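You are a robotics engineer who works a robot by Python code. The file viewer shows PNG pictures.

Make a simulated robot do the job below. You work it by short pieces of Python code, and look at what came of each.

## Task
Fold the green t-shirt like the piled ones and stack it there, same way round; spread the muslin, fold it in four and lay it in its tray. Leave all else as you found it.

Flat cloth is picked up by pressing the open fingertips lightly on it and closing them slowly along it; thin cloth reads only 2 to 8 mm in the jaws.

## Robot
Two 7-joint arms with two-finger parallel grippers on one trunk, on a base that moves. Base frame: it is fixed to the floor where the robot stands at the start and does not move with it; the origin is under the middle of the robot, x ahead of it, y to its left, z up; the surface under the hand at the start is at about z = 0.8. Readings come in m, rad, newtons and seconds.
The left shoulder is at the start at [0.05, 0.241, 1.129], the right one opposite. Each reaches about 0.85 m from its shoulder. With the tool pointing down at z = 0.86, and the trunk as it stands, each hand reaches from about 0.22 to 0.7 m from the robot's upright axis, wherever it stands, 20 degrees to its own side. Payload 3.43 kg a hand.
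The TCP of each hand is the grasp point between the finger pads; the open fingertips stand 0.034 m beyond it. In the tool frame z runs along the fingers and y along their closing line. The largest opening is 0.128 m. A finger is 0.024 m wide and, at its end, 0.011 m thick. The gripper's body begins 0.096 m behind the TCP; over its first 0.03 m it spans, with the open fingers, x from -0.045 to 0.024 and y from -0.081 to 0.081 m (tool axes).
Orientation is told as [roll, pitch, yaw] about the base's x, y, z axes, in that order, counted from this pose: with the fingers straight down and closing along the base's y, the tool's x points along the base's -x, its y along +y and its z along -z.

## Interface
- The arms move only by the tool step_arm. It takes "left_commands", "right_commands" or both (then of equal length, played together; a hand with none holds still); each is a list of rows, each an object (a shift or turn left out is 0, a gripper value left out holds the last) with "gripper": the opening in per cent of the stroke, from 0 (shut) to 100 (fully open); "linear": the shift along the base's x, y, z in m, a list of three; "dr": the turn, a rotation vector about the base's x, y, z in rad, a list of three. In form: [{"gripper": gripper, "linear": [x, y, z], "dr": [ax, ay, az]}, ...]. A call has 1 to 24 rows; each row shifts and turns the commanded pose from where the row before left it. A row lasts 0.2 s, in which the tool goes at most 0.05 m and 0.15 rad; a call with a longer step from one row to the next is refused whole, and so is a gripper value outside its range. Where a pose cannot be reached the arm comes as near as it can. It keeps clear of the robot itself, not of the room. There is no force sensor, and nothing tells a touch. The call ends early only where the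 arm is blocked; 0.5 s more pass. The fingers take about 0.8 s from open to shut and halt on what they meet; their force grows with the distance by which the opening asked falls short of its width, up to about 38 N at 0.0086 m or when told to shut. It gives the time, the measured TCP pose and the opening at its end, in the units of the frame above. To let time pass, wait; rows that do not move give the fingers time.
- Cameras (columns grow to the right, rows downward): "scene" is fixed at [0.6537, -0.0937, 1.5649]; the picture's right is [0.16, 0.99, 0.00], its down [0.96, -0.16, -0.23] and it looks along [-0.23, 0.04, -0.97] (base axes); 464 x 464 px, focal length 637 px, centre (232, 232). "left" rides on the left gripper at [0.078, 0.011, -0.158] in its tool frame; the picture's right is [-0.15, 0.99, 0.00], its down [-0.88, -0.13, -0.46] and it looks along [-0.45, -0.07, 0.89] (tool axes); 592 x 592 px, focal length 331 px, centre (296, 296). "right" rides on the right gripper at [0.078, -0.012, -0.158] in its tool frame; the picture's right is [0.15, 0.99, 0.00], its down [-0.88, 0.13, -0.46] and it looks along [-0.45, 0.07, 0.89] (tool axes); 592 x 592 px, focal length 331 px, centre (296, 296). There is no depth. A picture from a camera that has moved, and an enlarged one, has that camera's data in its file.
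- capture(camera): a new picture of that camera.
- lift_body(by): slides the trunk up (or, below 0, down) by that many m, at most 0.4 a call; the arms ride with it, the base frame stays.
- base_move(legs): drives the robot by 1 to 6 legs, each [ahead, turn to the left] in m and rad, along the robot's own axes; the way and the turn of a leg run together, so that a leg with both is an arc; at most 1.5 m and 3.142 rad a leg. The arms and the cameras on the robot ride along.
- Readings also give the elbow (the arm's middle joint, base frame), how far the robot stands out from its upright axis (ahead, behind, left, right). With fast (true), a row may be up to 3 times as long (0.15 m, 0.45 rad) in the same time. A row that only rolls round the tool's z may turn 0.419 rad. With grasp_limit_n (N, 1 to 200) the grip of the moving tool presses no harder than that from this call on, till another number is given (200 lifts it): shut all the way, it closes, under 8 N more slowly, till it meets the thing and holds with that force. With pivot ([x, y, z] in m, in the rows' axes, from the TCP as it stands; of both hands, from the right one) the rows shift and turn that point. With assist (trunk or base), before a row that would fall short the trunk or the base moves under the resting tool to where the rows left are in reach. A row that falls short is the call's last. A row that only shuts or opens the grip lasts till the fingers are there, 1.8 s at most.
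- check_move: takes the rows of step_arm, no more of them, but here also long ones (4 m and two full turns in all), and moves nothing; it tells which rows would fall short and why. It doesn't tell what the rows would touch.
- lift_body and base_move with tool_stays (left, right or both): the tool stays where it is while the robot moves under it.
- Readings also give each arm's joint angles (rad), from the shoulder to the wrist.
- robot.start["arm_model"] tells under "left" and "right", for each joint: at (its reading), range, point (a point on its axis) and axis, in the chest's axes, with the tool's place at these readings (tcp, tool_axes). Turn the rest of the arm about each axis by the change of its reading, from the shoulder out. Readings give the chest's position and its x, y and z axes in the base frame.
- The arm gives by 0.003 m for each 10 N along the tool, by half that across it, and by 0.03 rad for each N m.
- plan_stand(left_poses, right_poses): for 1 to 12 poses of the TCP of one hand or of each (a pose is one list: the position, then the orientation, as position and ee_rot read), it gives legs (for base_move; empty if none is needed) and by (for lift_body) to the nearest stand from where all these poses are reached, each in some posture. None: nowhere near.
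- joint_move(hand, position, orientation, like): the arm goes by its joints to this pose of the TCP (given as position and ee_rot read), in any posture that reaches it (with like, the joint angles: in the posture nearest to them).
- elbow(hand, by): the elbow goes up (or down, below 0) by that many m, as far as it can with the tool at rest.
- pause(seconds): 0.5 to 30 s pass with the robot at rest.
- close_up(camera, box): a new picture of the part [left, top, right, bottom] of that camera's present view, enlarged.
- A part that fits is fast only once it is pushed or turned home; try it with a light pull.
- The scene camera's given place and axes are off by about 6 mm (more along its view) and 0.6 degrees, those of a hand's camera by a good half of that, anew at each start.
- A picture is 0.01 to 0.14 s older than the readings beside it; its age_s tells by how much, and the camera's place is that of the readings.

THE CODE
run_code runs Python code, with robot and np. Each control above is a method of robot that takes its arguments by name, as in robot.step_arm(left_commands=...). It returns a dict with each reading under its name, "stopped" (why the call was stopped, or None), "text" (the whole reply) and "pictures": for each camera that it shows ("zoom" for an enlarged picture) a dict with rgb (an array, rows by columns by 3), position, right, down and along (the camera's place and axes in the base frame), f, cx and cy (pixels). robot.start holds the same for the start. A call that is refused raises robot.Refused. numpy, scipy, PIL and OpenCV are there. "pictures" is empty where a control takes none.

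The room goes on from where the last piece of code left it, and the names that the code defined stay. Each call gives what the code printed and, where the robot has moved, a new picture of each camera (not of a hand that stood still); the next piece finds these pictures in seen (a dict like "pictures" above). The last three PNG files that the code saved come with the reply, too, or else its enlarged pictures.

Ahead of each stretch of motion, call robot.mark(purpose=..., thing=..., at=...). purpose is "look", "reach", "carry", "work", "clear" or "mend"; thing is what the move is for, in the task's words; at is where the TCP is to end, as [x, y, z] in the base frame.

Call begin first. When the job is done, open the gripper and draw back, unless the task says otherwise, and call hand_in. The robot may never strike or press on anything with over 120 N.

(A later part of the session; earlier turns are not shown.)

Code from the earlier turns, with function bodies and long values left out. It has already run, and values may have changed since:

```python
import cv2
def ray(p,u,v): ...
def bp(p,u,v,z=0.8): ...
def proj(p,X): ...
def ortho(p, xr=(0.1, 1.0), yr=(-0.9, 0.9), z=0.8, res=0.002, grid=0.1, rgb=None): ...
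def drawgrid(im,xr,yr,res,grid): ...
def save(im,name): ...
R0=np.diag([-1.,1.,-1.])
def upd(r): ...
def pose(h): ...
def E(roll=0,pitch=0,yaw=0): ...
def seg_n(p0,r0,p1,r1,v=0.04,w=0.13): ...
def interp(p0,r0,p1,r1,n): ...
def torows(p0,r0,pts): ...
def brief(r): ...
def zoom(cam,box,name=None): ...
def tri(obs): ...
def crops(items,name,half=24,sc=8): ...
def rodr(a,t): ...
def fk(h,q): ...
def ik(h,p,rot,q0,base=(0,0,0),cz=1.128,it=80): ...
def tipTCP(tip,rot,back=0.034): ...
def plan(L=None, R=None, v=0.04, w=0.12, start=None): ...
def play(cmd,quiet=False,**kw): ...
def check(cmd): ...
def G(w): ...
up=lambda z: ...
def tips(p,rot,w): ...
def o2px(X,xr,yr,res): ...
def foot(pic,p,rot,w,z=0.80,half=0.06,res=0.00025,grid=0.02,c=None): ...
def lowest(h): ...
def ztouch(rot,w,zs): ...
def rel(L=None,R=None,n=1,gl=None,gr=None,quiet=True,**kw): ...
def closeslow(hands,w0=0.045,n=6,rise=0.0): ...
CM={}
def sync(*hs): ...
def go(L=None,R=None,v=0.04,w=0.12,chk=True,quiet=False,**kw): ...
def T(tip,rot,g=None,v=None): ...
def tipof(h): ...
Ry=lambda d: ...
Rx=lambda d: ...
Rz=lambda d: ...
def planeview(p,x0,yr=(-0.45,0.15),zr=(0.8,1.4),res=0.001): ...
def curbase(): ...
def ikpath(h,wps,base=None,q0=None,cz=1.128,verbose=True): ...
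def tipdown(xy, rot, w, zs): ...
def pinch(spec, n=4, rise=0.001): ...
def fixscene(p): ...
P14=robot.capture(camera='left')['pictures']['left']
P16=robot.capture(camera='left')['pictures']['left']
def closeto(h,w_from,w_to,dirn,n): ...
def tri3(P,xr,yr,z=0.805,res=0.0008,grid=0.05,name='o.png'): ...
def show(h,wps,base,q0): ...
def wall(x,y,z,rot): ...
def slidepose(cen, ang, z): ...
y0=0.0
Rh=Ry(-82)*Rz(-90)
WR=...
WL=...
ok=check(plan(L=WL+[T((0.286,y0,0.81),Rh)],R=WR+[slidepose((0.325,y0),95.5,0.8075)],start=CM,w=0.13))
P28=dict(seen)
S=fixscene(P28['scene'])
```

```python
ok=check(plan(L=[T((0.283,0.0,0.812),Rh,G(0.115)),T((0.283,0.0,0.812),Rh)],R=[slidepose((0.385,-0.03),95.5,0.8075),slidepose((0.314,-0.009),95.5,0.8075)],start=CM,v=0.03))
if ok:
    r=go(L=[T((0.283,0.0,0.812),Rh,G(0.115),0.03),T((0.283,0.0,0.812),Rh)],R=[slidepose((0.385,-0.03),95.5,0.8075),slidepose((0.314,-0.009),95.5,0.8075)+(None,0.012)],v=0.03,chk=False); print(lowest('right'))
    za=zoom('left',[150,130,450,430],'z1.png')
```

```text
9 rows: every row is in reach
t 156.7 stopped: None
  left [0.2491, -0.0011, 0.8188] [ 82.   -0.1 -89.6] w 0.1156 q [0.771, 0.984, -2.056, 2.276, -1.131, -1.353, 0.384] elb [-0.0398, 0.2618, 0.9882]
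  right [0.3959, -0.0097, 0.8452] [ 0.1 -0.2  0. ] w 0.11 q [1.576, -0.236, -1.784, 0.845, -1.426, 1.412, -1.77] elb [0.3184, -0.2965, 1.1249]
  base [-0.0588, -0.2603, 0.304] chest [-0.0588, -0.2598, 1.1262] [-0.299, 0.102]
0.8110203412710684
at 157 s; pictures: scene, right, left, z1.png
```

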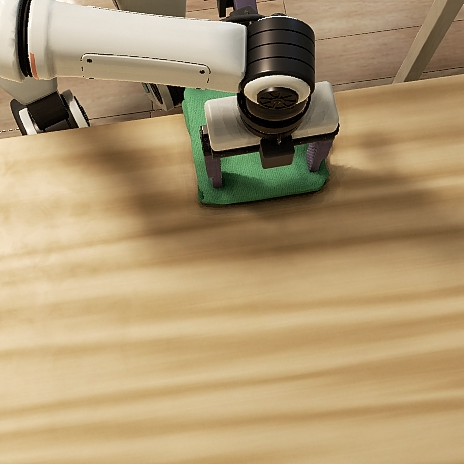

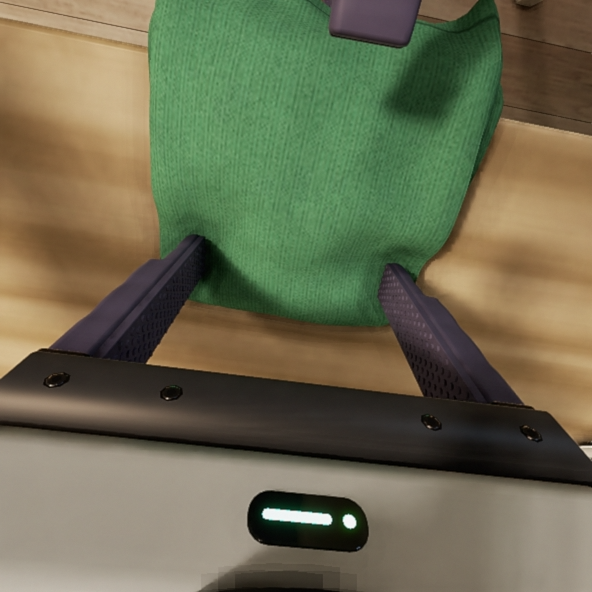

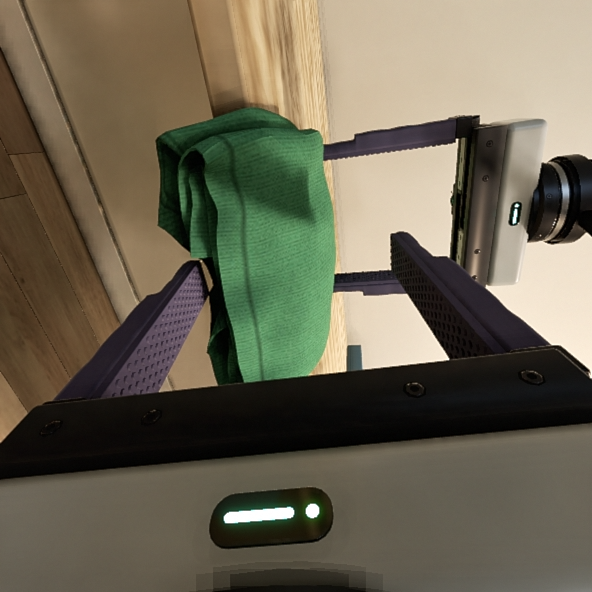

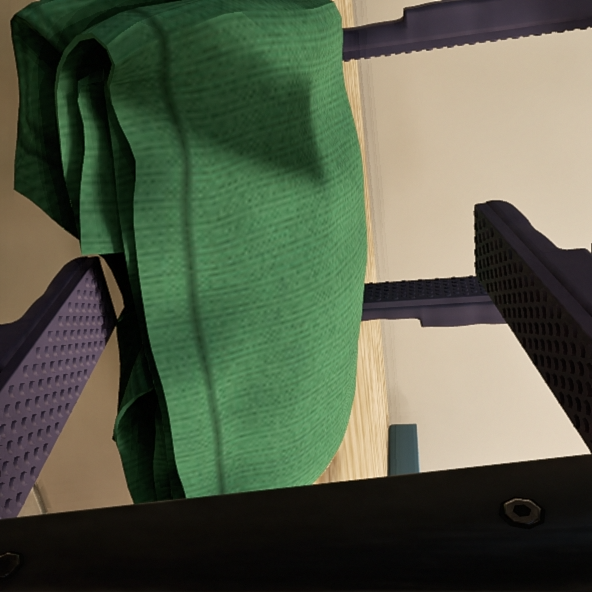

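```python
P29=dict(seen); PL=P29['left']; print(PL['position'])
def bpy(p,u,v,y):
    d=ray(p,u,v); o=np.array(p['position']); return np.round(o+d*(y-o[1])/d[1],3)
for n,(u,v) in dict(tipA=(158,226),shA=(156,138),tipB=(207,351),hemA=(197,149),hemMid=(220,270)).items():
    d=ray(PL,u,v); o=np.array(PL['position'])
    print(n,[np.round(o+d*(x-o[0])/d[0],3).tolist() for x in(0.24,0.26,0.28)])
print(tips(*pose('left'),0.1156))
zb=zoom('left',[140,190,260,380],'z1.png')
zc=zoom('scene',[160,0,340,180],'z2.png')
```

```text
[0.0914 0.0761 0.8537]
tipA [[0.24, 0.044, 0.759], [0.26, 0.04, 0.746], [0.28, 0.035, 0.733]]
shA [[0.24, 0.081, 0.772], [0.26, 0.082, 0.761], [0.28, 0.083, 0.749]]
tipB [[0.24, -0.032, 0.763], [0.26, -0.047, 0.751], [0.28, -0.061, 0.738]]
hemA [[0.24, 0.075, 0.789], [0.26, 0.074, 0.78], [0.28, 0.074, 0.771]]
hemMid [[0.24, 0.018, 0.784], [0.26, 0.01, 0.775], [0.28, 0.003, 0.766]]
[array([[ 0.27479576, -0.01298761,  0.7568383 ],
       [ 0.27463265,  0.01101183,  0.7568143 ],
       [ 0.2731    ,  0.01099052,  0.74592161],
       [ 0.27326311, -0.01300892,  0.74594561]]), array([[ 0.29090248, -0.01276366,  0.87131049],
       [ 0.29073937,  0.01123577,  0.87128649],
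       [ 0.29227201,  0.01125708,  0.88217917],
       [ 0.29243513, -0.01274235,  0.88220317]])]
at 157 s; pictures: z1.png, z2.png
```

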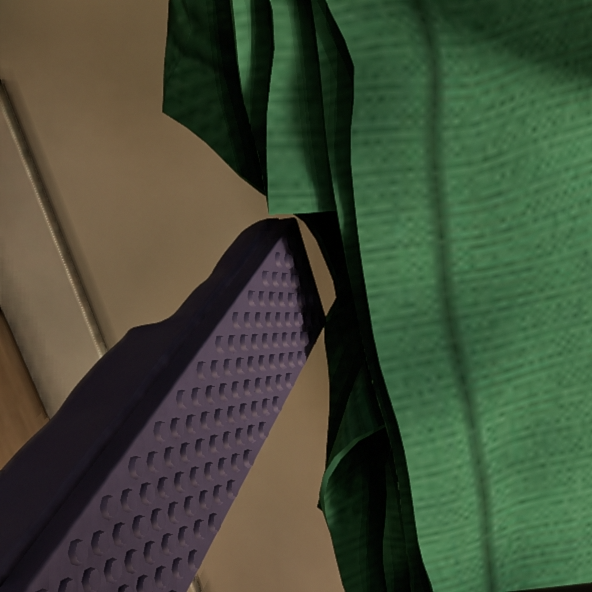

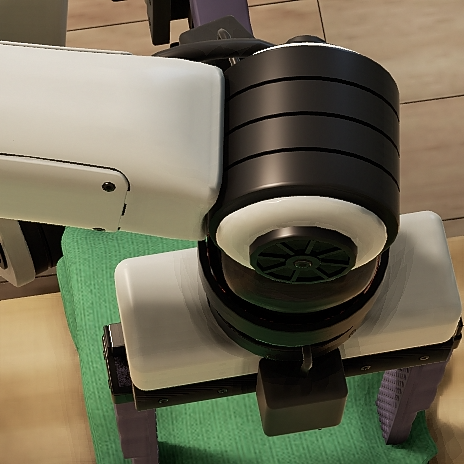

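```python
def bpx(p,u,v,x):
    d=ray(p,u,v); o=np.array(p['position']); return np.round(o+d*(x-o[0])/d[0],3)
for n,(p,u,v) in dict(b1=(P28['left'],213,0),b2=(P28['left'],283,378),t1=(P28['left'],245,0),t2=(P28['left'],305,375),b3=(PL,194,0),b4=(PL,211,118),t3=(PL,229,0)).items(): print(n,bpx(p,u,v,0.297))
zb=zoom('left',[150,0,350,200],'z1.png')
```

```text
b1 [0.297 0.316 0.783]
b2 [0.297 0.048 0.777]
t1 [0.297 0.313 0.801]
t2 [0.297 0.051 0.798]
b3 [0.297 0.14  0.782]
b4 [0.297 0.089 0.777]
t3 [0.297 0.137 0.8  ]
at 157 s; pictures: z1.png
```

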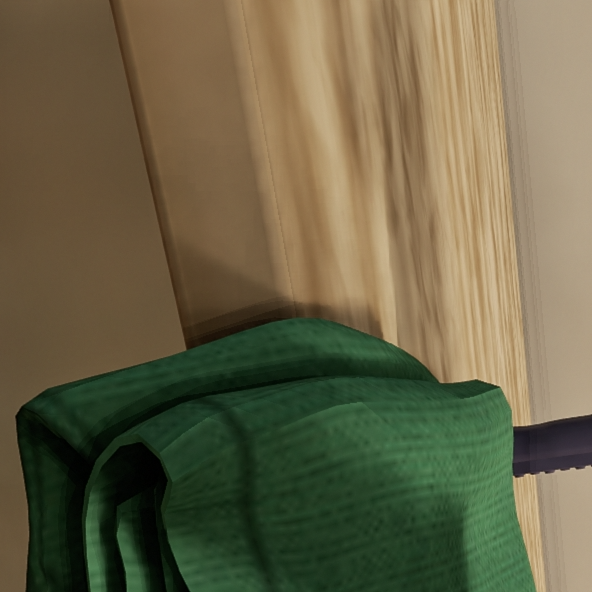

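```python
robot.mark(purpose='reach',thing='the folded green t-shirt (clamp its collar end)',at=[0.253,-0.005,0.809])
nup=np.array([0.139,0,0.99])
def low(x,z,w,v=0.015): return T(np.array([x,-0.005,z])+nup*w/2,Rh,G(w),v)
r=go(L=[low(0.275,0.738,0.125),low(0.316,0.738,0.125),low(0.315,0.756,0.125,0.01),low(0.289,0.767,0.125,0.01),low(0.287,0.788,0.10,0.011)])
zb=zoom('left',[130,110,430,410],'z1.png')
```

```text
10 rows: every row is in reach
t 159.9 stopped: None
  left [0.2608, -0.0065, 0.8425] [ 81.9   0.1 -89.7] w 0.1003 q [0.805, 0.988, -2.016, 2.34, -1.061, -1.342, 0.316] elb [-0.0369, 0.2614, 0.9904]
  right [0.396, -0.0096, 0.8449] [0.3 0.  0.1] w 0.11 q [1.574, -0.236, -1.784, 0.841, -1.426, 1.412, -1.772] elb [0.3197, -0.2975, 1.1221]
  base [-0.0588, -0.2603, 0.304] chest [-0.0589, -0.2598, 1.1264] [-0.299, 0.102]
at 160 s; pictures: scene, left, z1.png
```

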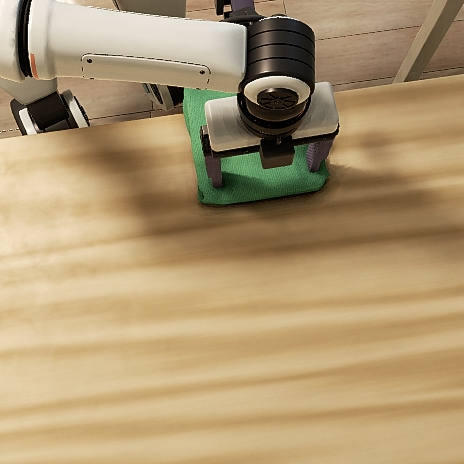

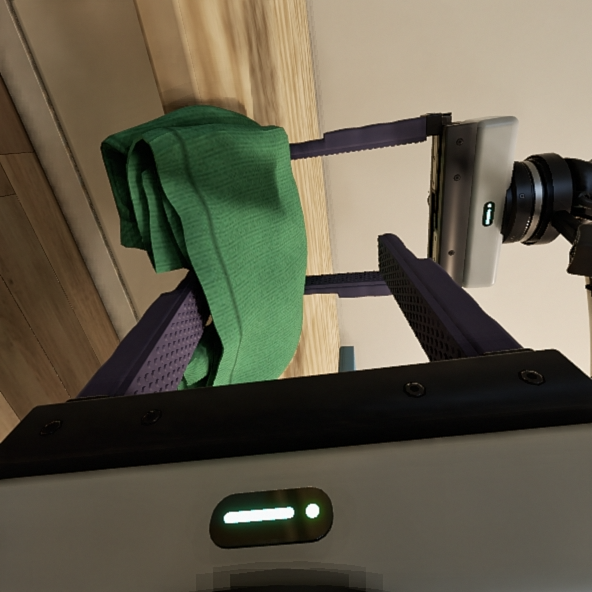

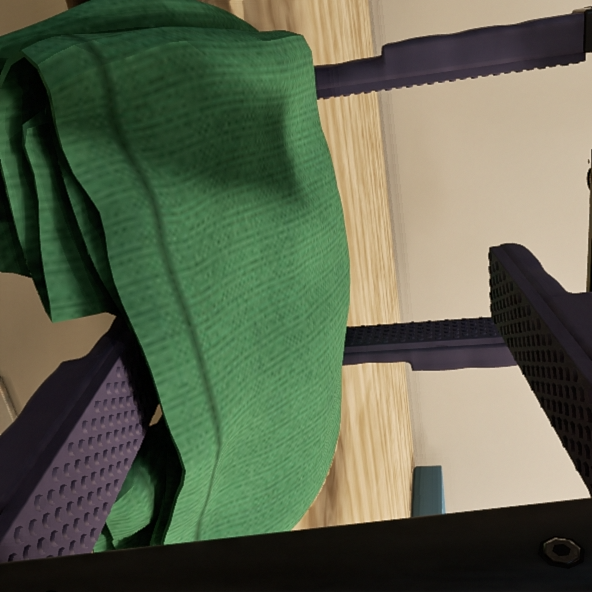

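```python
P30=dict(seen); PL=P30['left']
zb=zoom('left',[140,235,260,355])
im=np.clip((zb['rgb']/255.)**0.55*255,0,255).astype(np.uint8); im=np.ascontiguousarray(im)
p,rot=pose('left'); Rm=rot.as_matrix()@R0
for d in(0,0.01,0.02,0.03,0.04):
    a=proj(zb,p+Rm@np.array([0.012,-0.05,0.034-d])); b=proj(zb,p+Rm@np.array([-0.012,-0.05,0.034-d]))
    cv2.line(im,tuple(int(x) for x in a),tuple(int(x) for x in b),(255,255,0),1)
zc=zoom('left',[90,110,250,290]); im2=np.clip((zc['rgb']/255.)**0.55*255,0,255).astype(np.uint8)
save(np.hstack([im,im2[:592]]),'z1.png')
zr=robot.capture(camera='right')['pictures']['right']; zr2=zoom('right',[250,0,480,120],'z2.png')
```

```text
at 162 s; pictures: z1.png, z2.png
```

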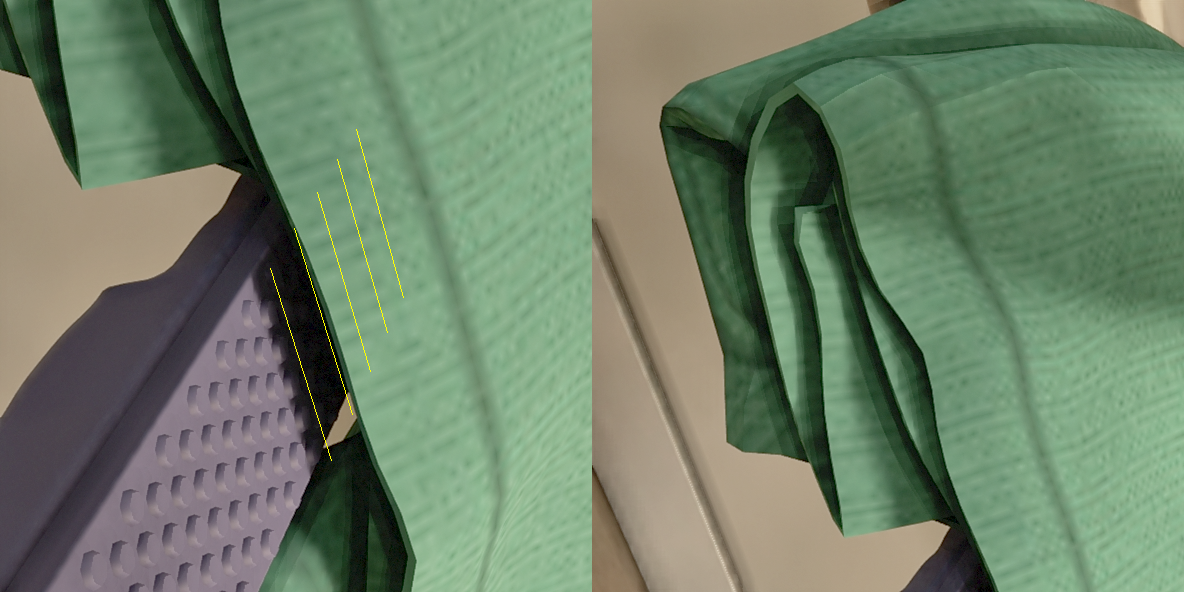

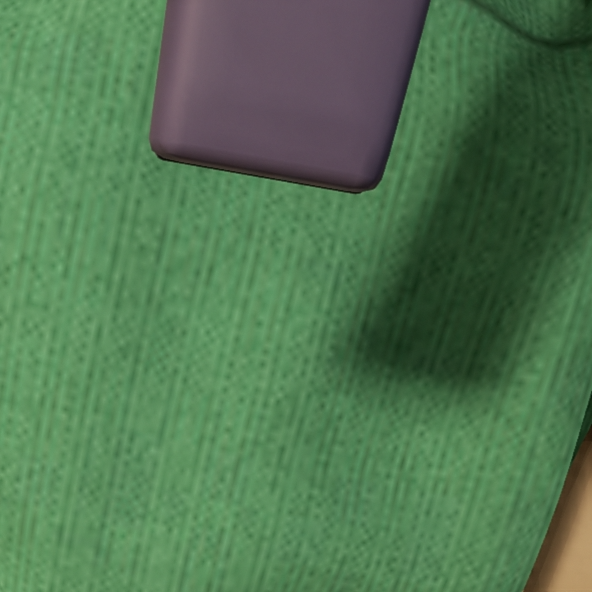

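```python
r=go(L=[low(0.288,0.793,0.07,0.02),low(0.289,0.797,0.04,0.02),low(0.289,0.80,0.015,0.02),T((0.290,-0.005,0.803),Rh,0.0,0.02)],chk=False,quiet=True)
r=play({'left_commands':[dict(gripper=0.0)]})
zb=zoom('left',[130,110,430,410],'z1.png')
```

```text
t 163.9 stopped: None
  left [0.2556, -0.0053, 0.8095] [ 82.4   0.2 -89.7] w 0.0064 q [0.763, 0.941, -2.047, 2.224, -1.131, -1.36, 0.4] elb [-0.0319, 0.2529, 0.9792]
  right [0.3957, -0.0096, 0.8449] [0.3 0.  0.2] w 0.11 q [1.574, -0.236, -1.784, 0.841, -1.426, 1.41, -1.772] elb [0.3197, -0.2975, 1.1221]
  base [-0.0588, -0.2603, 0.304] chest [-0.0571, -0.2593, 1.1264] [-0.299, 0.102]
at 164 s; pictures: scene, left, z1.png
```

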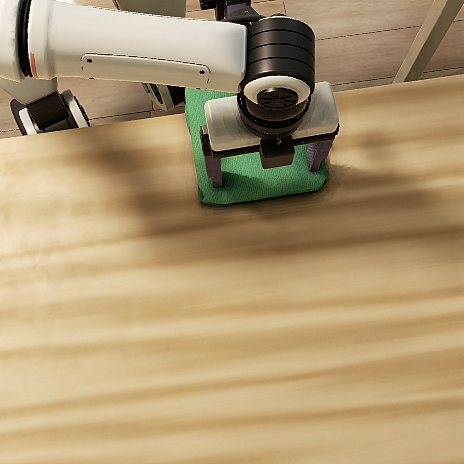

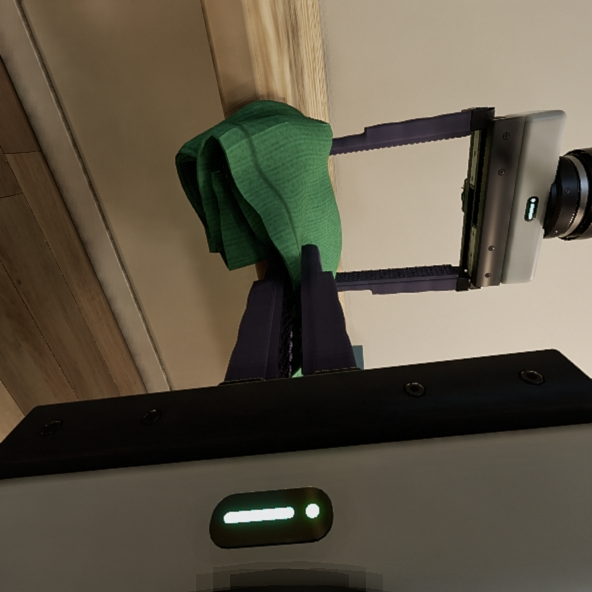

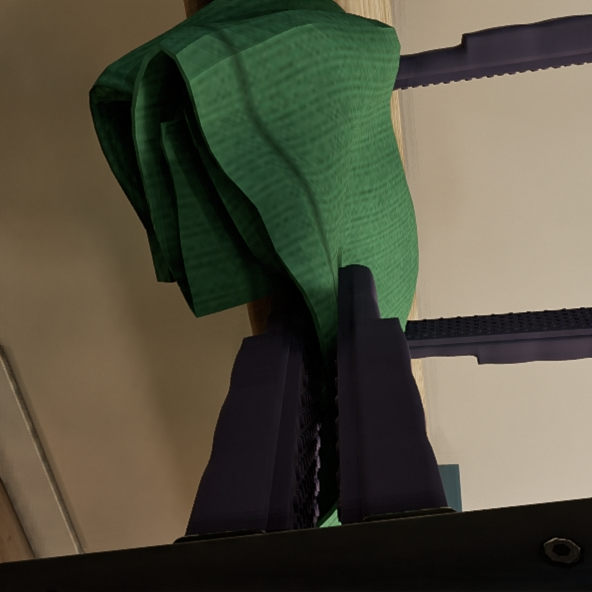

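```python
robot.mark(purpose='carry',thing='the folded green t-shirt (to the pile)',at=[0.475,-0.68,0.86])
sync()
rs=Rz(-90)
WL=[T((0.292,-0.005,0.81),Rh),T((0.33,-0.005,0.865),Ry(-60)*rs),T((0.385,-0.005,0.925),Ry(-38)*rs),T((0.41,-0.005,0.98),Ry(-18)*rs),T((0.41,-0.005,1.05),Ry(-4)*rs)]
pR,rR_=pose('right')
WR=[(pR+[0,-0.01,0.07],rR_),(pR+[0,-0.17,0.11],rR_),(pR+[0,-0.27,0.13],rR_),(pR+[-0.01,-0.32,0.14],rR_,G(0.11)),(pR+[-0.02,-0.35,0.15],rR_)]
WL=[w+(0.03,) for w in WL]
check(plan(L=WL,R=WR,start=CM,v=0.04,w=0.1))
```

```text
18 rows: left hand would fall short: row 7, 8 (row 7: joint 4 at its end (1 is at the shoulder); short by 0.016 m and 0.07 rad; the last pose is in reach with the trunk moved by -0.1 m; with assist the robot looks for a place from which the rows are in reach)
at 164 s; pictures: scene
```

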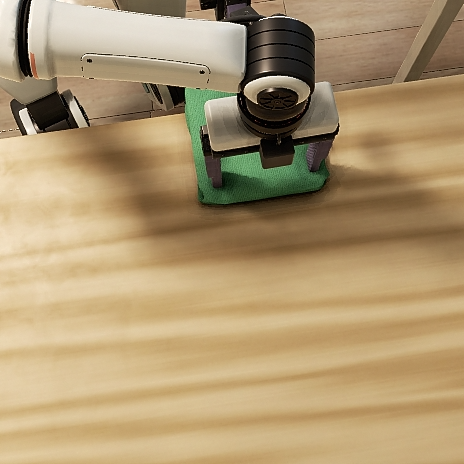

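```python
WL=[T((0.292,-0.005,0.808),Rh),T((0.312,-0.005,0.828),Ry(-66)*rs),T((0.345,-0.005,0.855),Ry(-50)*rs),T((0.385,-0.005,0.915),Ry(-32)*rs),T((0.41,-0.005,0.98),Ry(-16)*rs),T((0.41,-0.005,1.05),Ry(-4)*rs)]
WL=[w+(0.03,) for w in WL]
WR=[(pR+[0,-0.01,0.07],rR_),(pR+[0,-0.13,0.10],rR_),(pR+[0,-0.22,0.12],rR_),(pR+[0,-0.29,0.13],rR_),(pR+[-0.01,-0.33,0.14],rR_),(pR+[-0.02,-0.35,0.15],rR_)]
r=go(L=WL,R=WR,v=0.04,w=0.1)
```

```text
19 rows: every row is in reach
t 168.8 stopped: None
  left [0.4101, -0.0061, 1.0805] [  3.8  -0.2 -90. ] w 0.0062 q [1.897, 0.351, -1.461, 1.276, 1.77, -1.813, -0.913] elb [0.1579, 0.1543, 1.2223]
  right [0.3743, -0.3595, 0.9915] [0.2 0.1 0.1] w 0.11 q [1.967, 0.965, -1.688, 2.061, -1.272, 1.648, -1.742] elb [0.3046, -0.6545, 1.1971]
  base [-0.0588, -0.2603, 0.304] chest [-0.0588, -0.2591, 1.1267] [-0.299, 0.102]
at 169 s; pictures: scene, right, left
```

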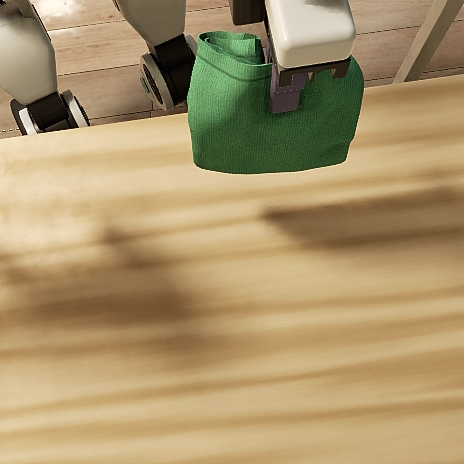

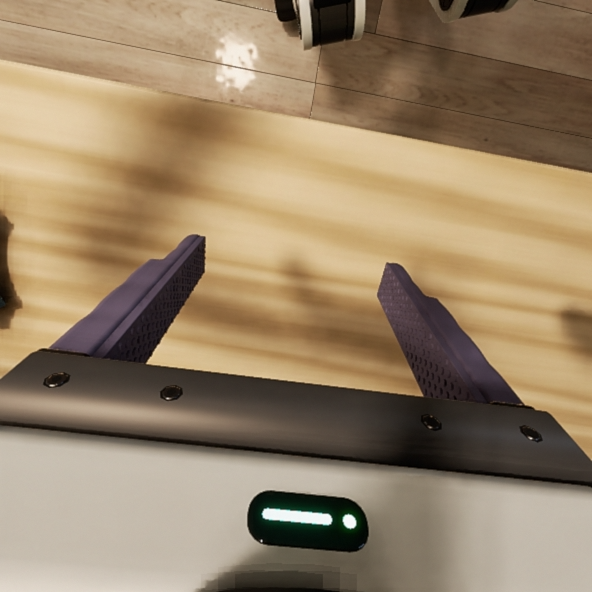

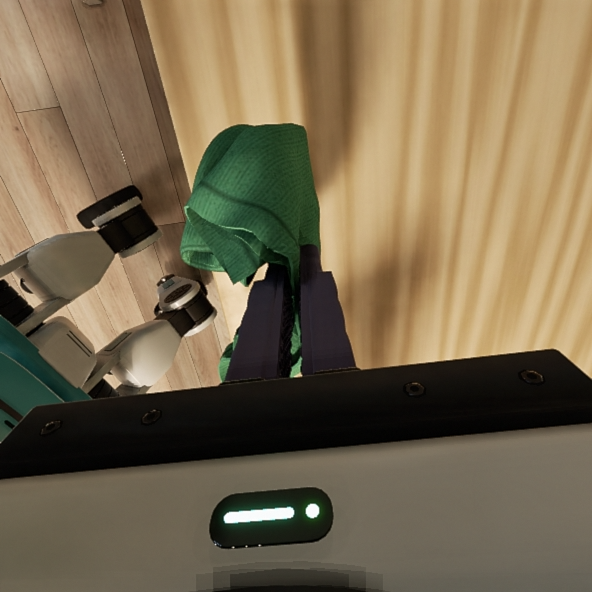

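```python
r=upd(robot.base_move(legs=[[0,-1.15],[0.18,0]])); brief(r)
```

```text
t 175.2 stopped: None
  left [0.4747, -0.7182, 1.0797] [   3.4   -0.4 -156.4] w 0.0061 q [1.895, 0.351, -1.459, 1.271, 1.772, -1.817, -0.913] elb [0.5201, -0.4234, 1.222]
  right [0.1365, -0.8262, 0.9918] [  0.3   0.1 -66.4] w 0.11 q [1.965, 0.967, -1.686, 2.063, -1.274, 1.646, -1.742] elb [-0.161, -0.8835, 1.1985]
  base [0.0562, -0.3886, -0.854] chest [0.0572, -0.3888, 1.126] [-0.298, 0.103]
at 175 s; pictures: scene, right, left
```

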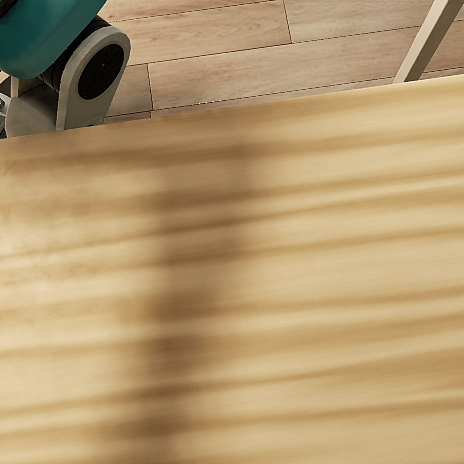

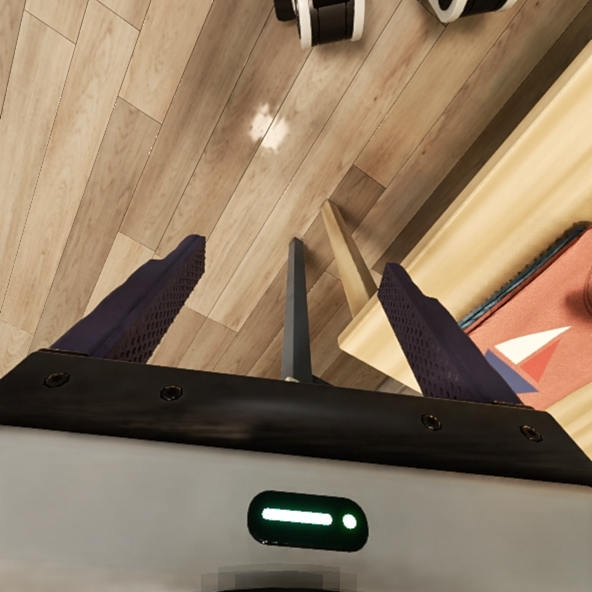

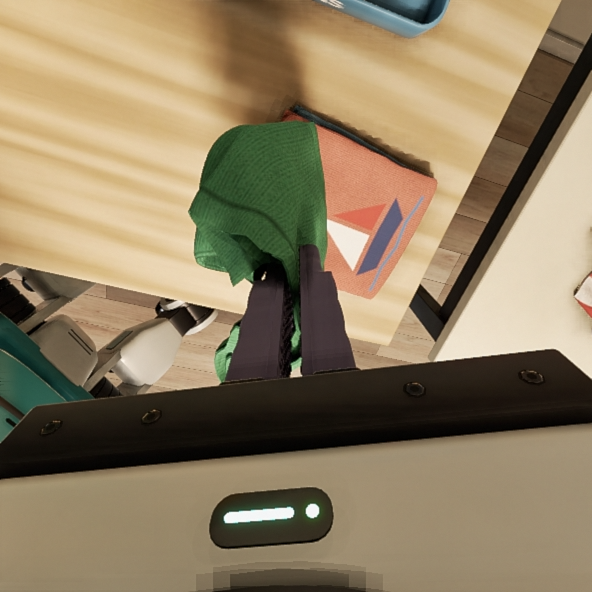

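```python
P31=dict(seen); sync()
pu=np.array([0.11,0.994,0]); PF=np.array([0.4535,-0.883,0.835])
YAW=-6.3
def lay(a,h,tilt,g=None,v=0.025): return T(PF+pu*a+[0,0,h],Rz(YAW)*Rx(-tilt),g,v)
WL=[T((0.47,-0.77,1.05),E(0,0,-105)),T((0.46,-0.83,1.05),Rx(-6)*E(0,0,-55)),lay(0.0,0.205,15,v=0.04)]
pR,rR_=pose('right')
WR=[T((0.17,-0.825,0.965),E(0,-8,-46)),T((0.21,-0.82,0.97),E(0,-16,-26)),T((0.25,-0.81,0.975),E(0,-24,-6))]
rest=[lay(0.06,0.155,30),lay(0.115,0.12,45),lay(0.155,0.07,58),lay(0.17,0.025,65)]
ok=check(plan(L=WL+rest,R=WR+[WR[-1]]*4,start=CM,w=0.14))
if ok: r=go(L=WL,R=WR,w=0.13,chk=False)
```

```text
34 rows: every row is in reach
t 181.2 stopped: None
  left [0.4544, -0.8742, 1.0733] [-15.1   0.1  -6.4] w 0.0055 q [1.874, -0.127, -1.518, 0.485, 1.752, -1.585, 1.388] elb [0.4174, -0.5258, 1.2194]
  right [0.2355, -0.8086, 1.0072] [  0.2 -23.9  -6.4] w 0.11 q [1.859, 0.932, -1.559, 2.135, -1.485, 1.312, -2.651] elb [-0.1434, -0.888, 1.1862]
  base [0.0566, -0.389, -0.854] chest [0.0574, -0.389, 1.1259] [-0.298, 0.103]
at 181 s; pictures: scene, right, left
```

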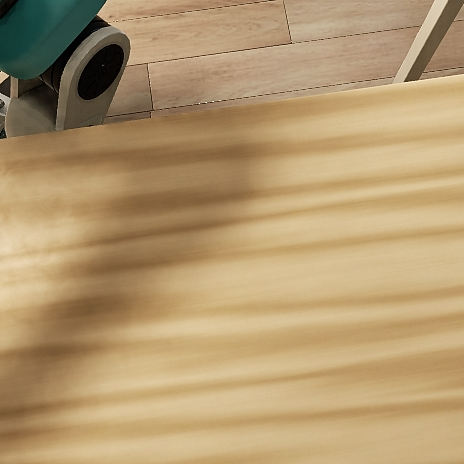

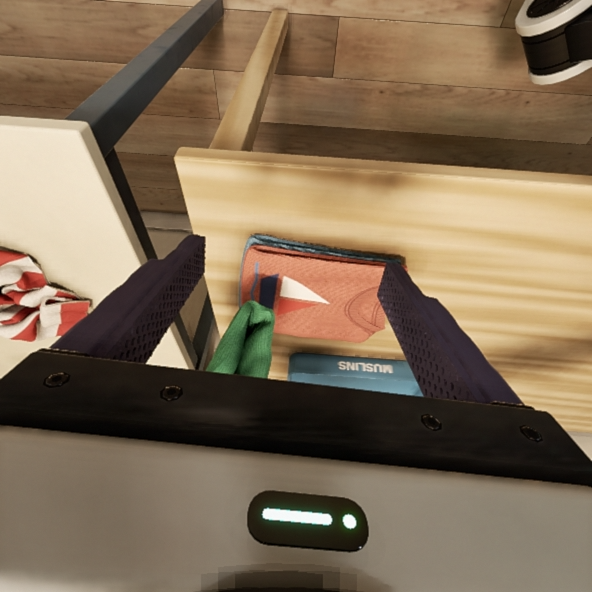

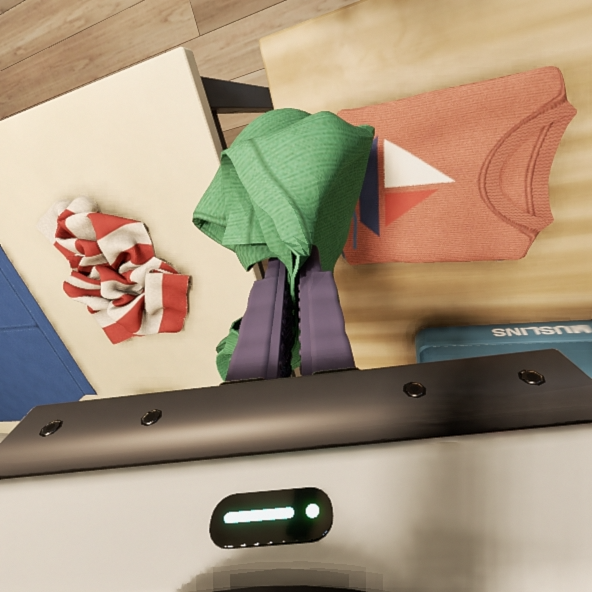

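```python
P32=dict(seen)
za=zoom('right',[190,220,350,380]); zb=zoom('left',[180,90,400,310]); save(np.hstack([za['rgb'],zb['rgb']]),'z.png')
print('sail',tri([(P32['left'],457,181),(P32['right'],330,304)]))
print('corner',tri([(P32['left'],374,128),(P32['right'],252,301)]))
print('pile',[np.round(bp(P32['left'],u,v,0.833),3) for u,v in((556,66),(577,112),(553,221),(525,259),(348,263))])
```

```text
sail (array([ 0.4613, -0.7653,  0.8368]), [[-1.3, 0.3], [0.8, 0.1]])
corner (array([ 0.3883, -0.8472,  0.8969]), [[-15.4, 1.9], [11.9, 1.2]])
pile [array([ 0.383, -0.683,  0.833]), array([ 0.424, -0.665,  0.833]), array([ 0.522, -0.677,  0.833]), array([ 0.56 , -0.7  ,  0.833]), array([ 0.536, -0.893,  0.833])]
at 183 s; pictures: z.png
```

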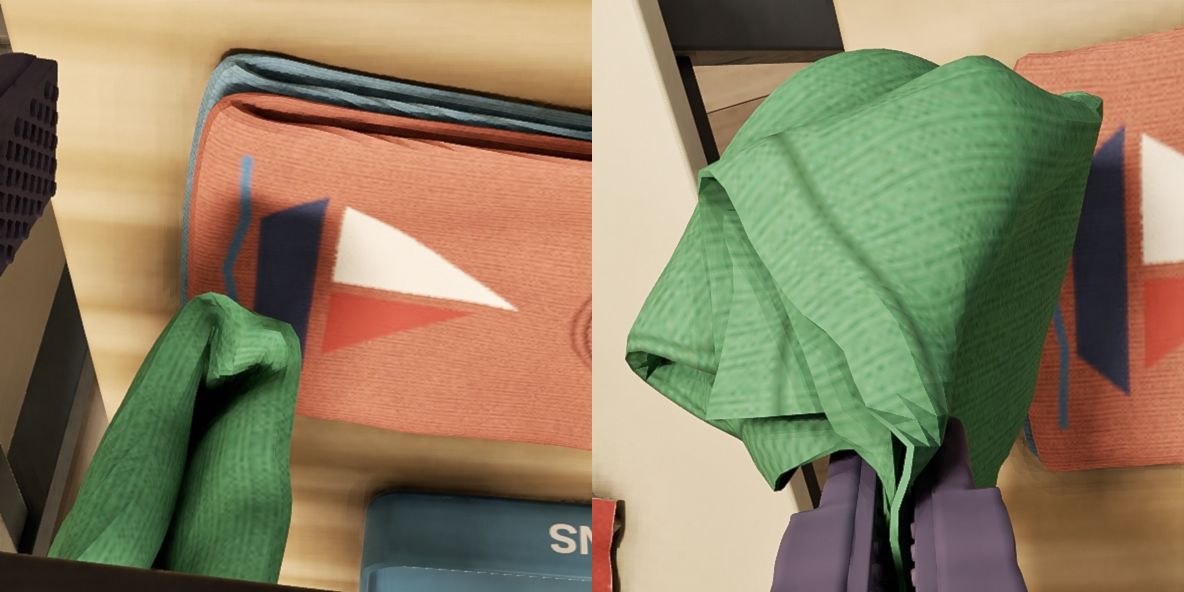

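```python
PF=PF+[-0.002,0,0]
r=go(L=[lay(-0.028,0.165,20,v=0.018),lay(-0.012,0.148,24,v=0.015),lay(0.05,0.135,36,v=0.018),lay(0.105,0.10,48,v=0.018)],w=0.08)
za=zoom('right',[200,200,420,420]); save(za['rgb'],'z.png')
```

```text
14 rows: every row is in reach
t 186.4 stopped: None
  left [0.4639, -0.7525, 0.958] [-48.1   0.1  -6.4] w 0.0057 q [1.604, 0.84, -1.648, 1.953, 1.25, -0.723, 2.012] elb [0.5814, -0.2942, 1.1343]
  right [0.2355, -0.8087, 1.0069] [  0.1 -24.   -6.3] w 0.11 q [1.859, 0.934, -1.559, 2.136, -1.487, 1.311, -2.651] elb [-0.1434, -0.888, 1.1862]
  base [0.0566, -0.389, -0.854] chest [0.0574, -0.3891, 1.1263] [-0.298, 0.103]
at 186 s; pictures: scene, left, z.png
```

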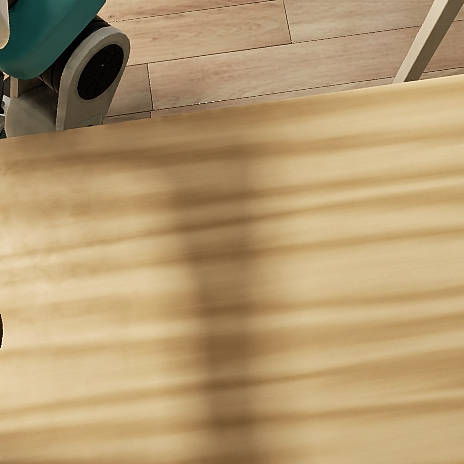

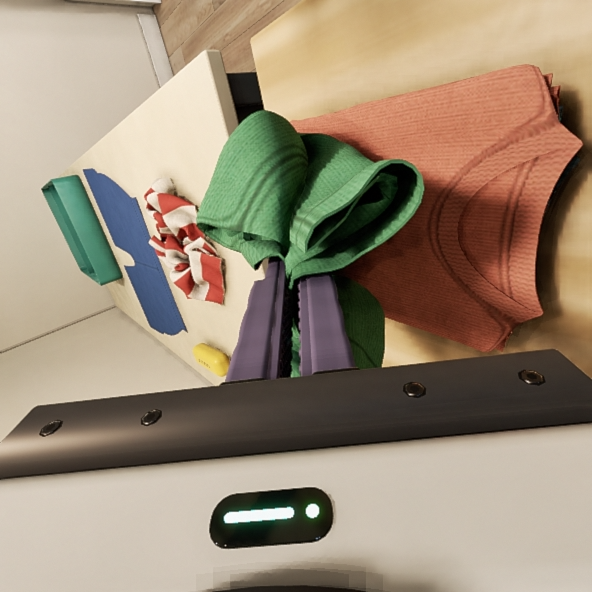

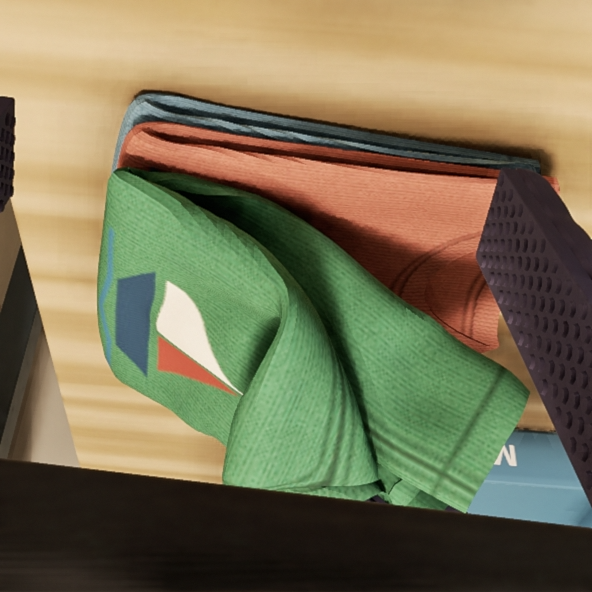

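```python
P33=dict(seen); PL=P33['left']; Z33=za
print('shoulder near',tri([(PL,197,221),(Z33,223,483)]))
print('hem near corner',tri([(PL,420,175),(Z33,528,393)]))
print('kink',tri([(PL,262,110),(Z33,287,290)]))
print('fold near',bp(Z33,117,170,0.845),bp(Z33,110,370,0.845),'pile fold near',bp(Z33,135,128,0.83))
print('sail tip',bp(Z33,242,395,0.88),bp(Z33,242,395,0.90))
zb=zoom('left',[180,90,450,400],'z.png')
```

```text
shoulder near (array([ 0.421 , -0.8206,  0.9703]), [[-0.7, 0.6], [0.6, -1.4]])
hem near corner (array([ 0.4176, -0.6973,  0.9232]), [[-2.6, 2.2], [2.3, -2.0]])
kink (array([ 0.368 , -0.8005,  0.9159]), [[-0.4, 0.4], [0.5, -0.7]])
fold near [ 0.3818623  -0.87780559  0.845     ] [ 0.5494897  -0.89858735  0.845     ] pile fold near [ 0.37017681 -0.87103391  0.83      ]
sail tip [ 0.50899835 -0.81885951  0.88      ] [ 0.47490094 -0.81781244  0.9       ]
at 187 s; pictures: z.png
```

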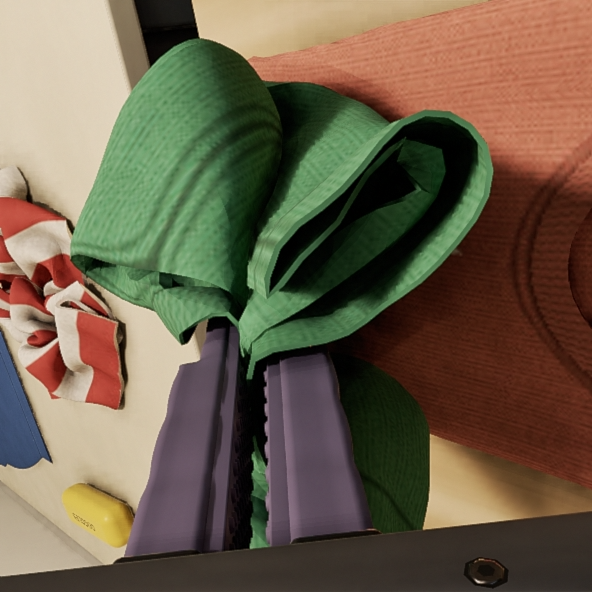

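```python
r=go(L=[lay(0.143,0.066,60,v=0.012),lay(0.160,0.036,70,v=0.01)],w=0.06)
za=zoom('right',[200,200,420,420]); save(za['rgb'],'z.png')
```

```text
10 rows: every row is in reach
t 189.8 stopped: None
  left [0.4691, -0.6915, 0.8834] [-69.8  -0.1  -6.4] w 0.0056 q [0.885, 1.108, -1.349, 2.086, 0.354, -0.218, 2.372] elb [0.554, -0.1834, 1.031]
  right [0.2355, -0.8088, 1.0069] [  0.1 -24.   -6.3] w 0.11 q [1.859, 0.934, -1.559, 2.136, -1.487, 1.311, -2.651] elb [-0.1434, -0.888, 1.1862]
  base [0.0566, -0.389, -0.854] chest [0.0574, -0.3891, 1.1263] [-0.298, 0.103]
at 190 s; pictures: scene, left, z.png
```

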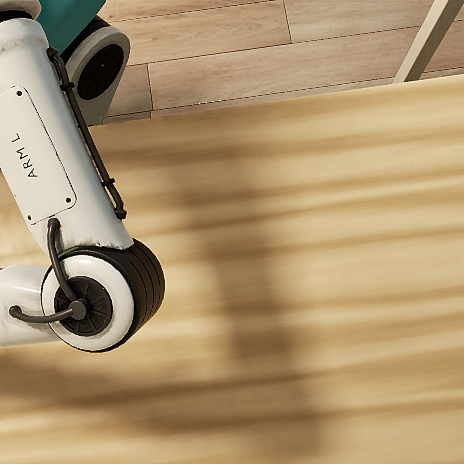

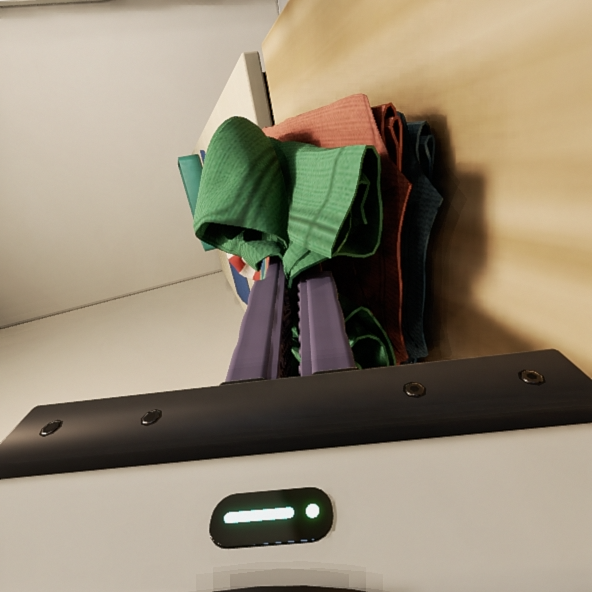

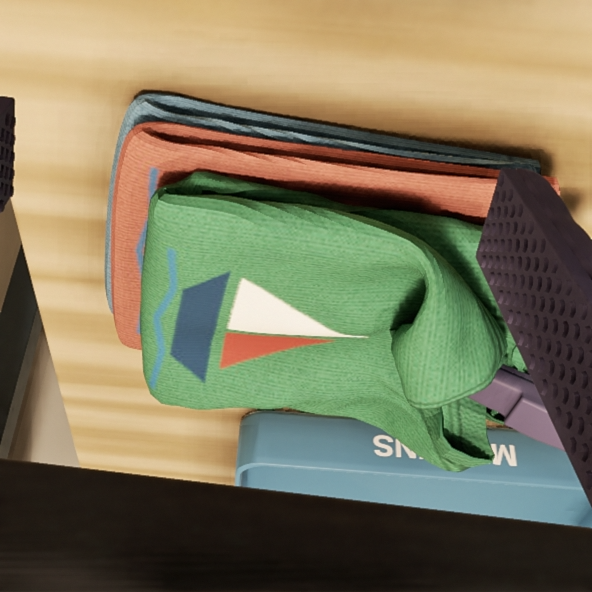

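```python
r=go(L=[lay(0.150,0.025,70,v=0.008),lay(0.140,0.017,70,v=0.008)],w=0.06)
za=zoom('right',[200,200,420,420]); save(za['rgb'],'z.png')
```

```text
4 rows: every row is in reach
t 191.5 stopped: None
  left [0.4667, -0.7101, 0.866] [-70.1  -0.1  -6.5] w 0.0056 q [0.852, 1.026, -1.335, 2.004, 0.33, -0.209, 2.358] elb [0.5529, -0.2061, 1.0171]
  right [0.2354, -0.8083, 1.0071] [  0.  -24.   -6.3] w 0.11 q [1.859, 0.932, -1.559, 2.136, -1.487, 1.311, -2.651] elb [-0.1434, -0.888, 1.1862]
  base [0.0566, -0.389, -0.854] chest [0.0571, -0.3886, 1.1263] [-0.298, 0.103]
at 192 s; pictures: scene, left, z.png
```

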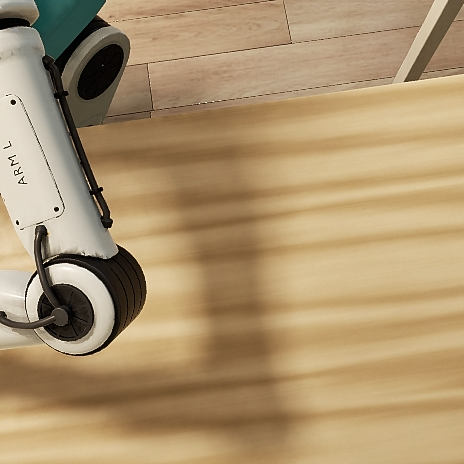

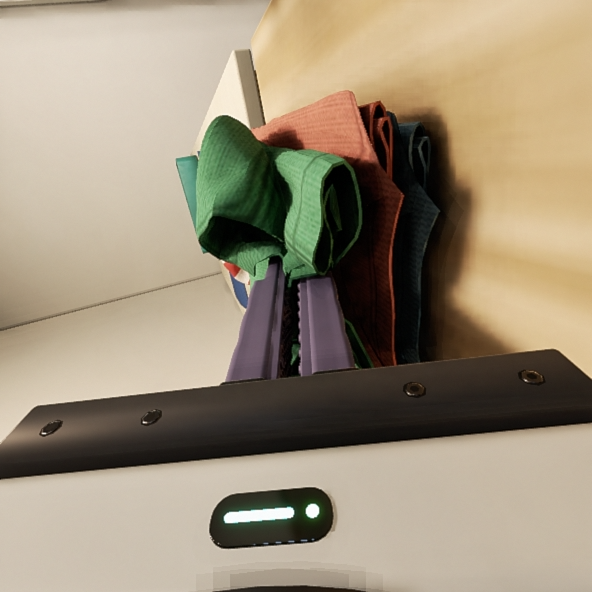

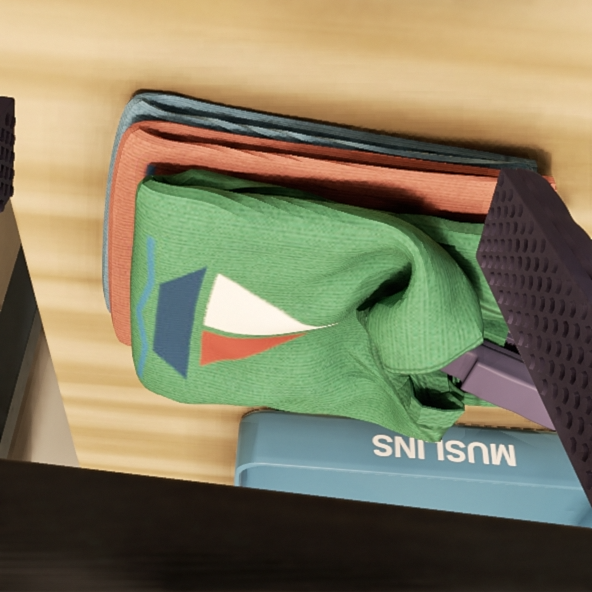

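```python
robot.mark(purpose='mend',thing='the folded green t-shirt (turn its shoulders flat)',at=[0.42,-0.79,1.0])
r=go(R=[T((0.44,-0.785,0.965),E(0,-14,-6),G(0.128))],v=0.035)
za=zoom('right',[130,70,470,410],'z.png')
```

```text
6 rows: every row is in reach
t 193.3 stopped: None
  left [0.4693, -0.7112, 0.8657] [-70.   -0.1  -6.5] w 0.0056 q [0.852, 1.025, -1.337, 2.002, 0.332, -0.209, 2.358] elb [0.5554, -0.2065, 1.0132]
  right [0.4323, -0.7852, 0.997] [  0.  -13.8  -6.1] w 0.128 q [1.81, 0.164, -1.609, 1.262, -1.431, 1.421, -2.782] elb [0.0823, -0.8332, 1.2018]
  base [0.0566, -0.389, -0.854] chest [0.057, -0.3889, 1.1263] [-0.298, 0.103]
at 193 s; pictures: scene, right, z.png
```

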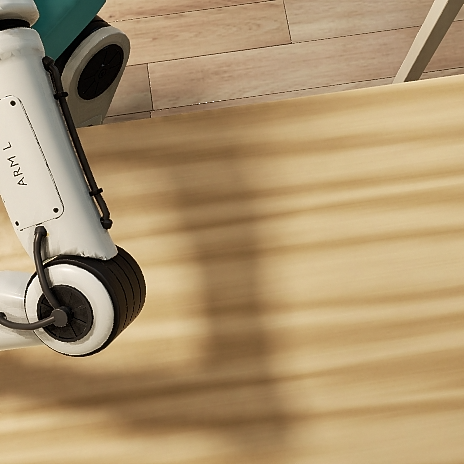

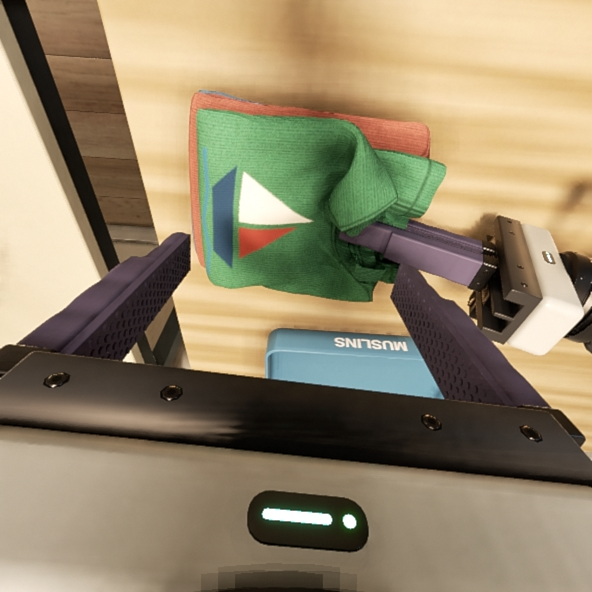

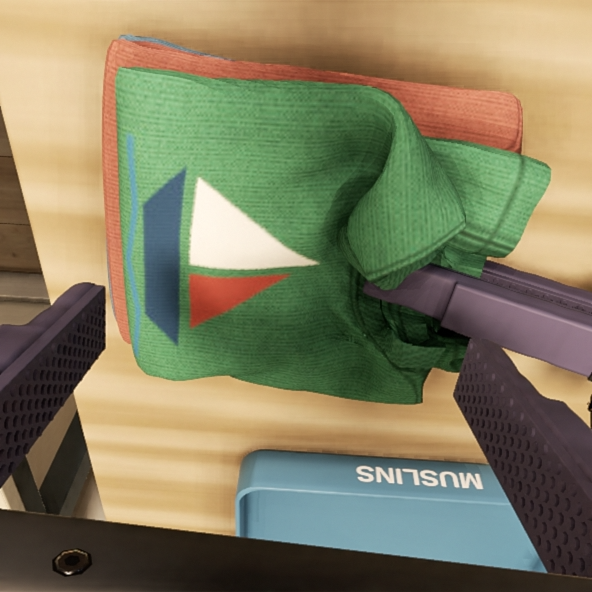

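```python
P34=dict(seen); P34['left']=robot.capture(camera='left')['pictures']['left']
def bright(z,g=0.65): return np.ascontiguousarray(np.clip((z['rgb']/255.)**g*255,0,255).astype(np.uint8))
za=zoom('right',[295,110,475,310]); zb=zoom('left',[175,100,395,390])
print(za['rgb'].shape,zb['rgb'].shape)
save(np.hstack([bright(za),bright(zb)]),'z.png')
xr=(0.34,0.62); yr=(-0.92,-0.62)
save(ortho(P34['right'],xr,yr,0.855,0.0005,0.02),'o.png')
```

```text
(592, 592, 3) (592, 592, 3)
at 193 s; pictures: z.png, o.png
```

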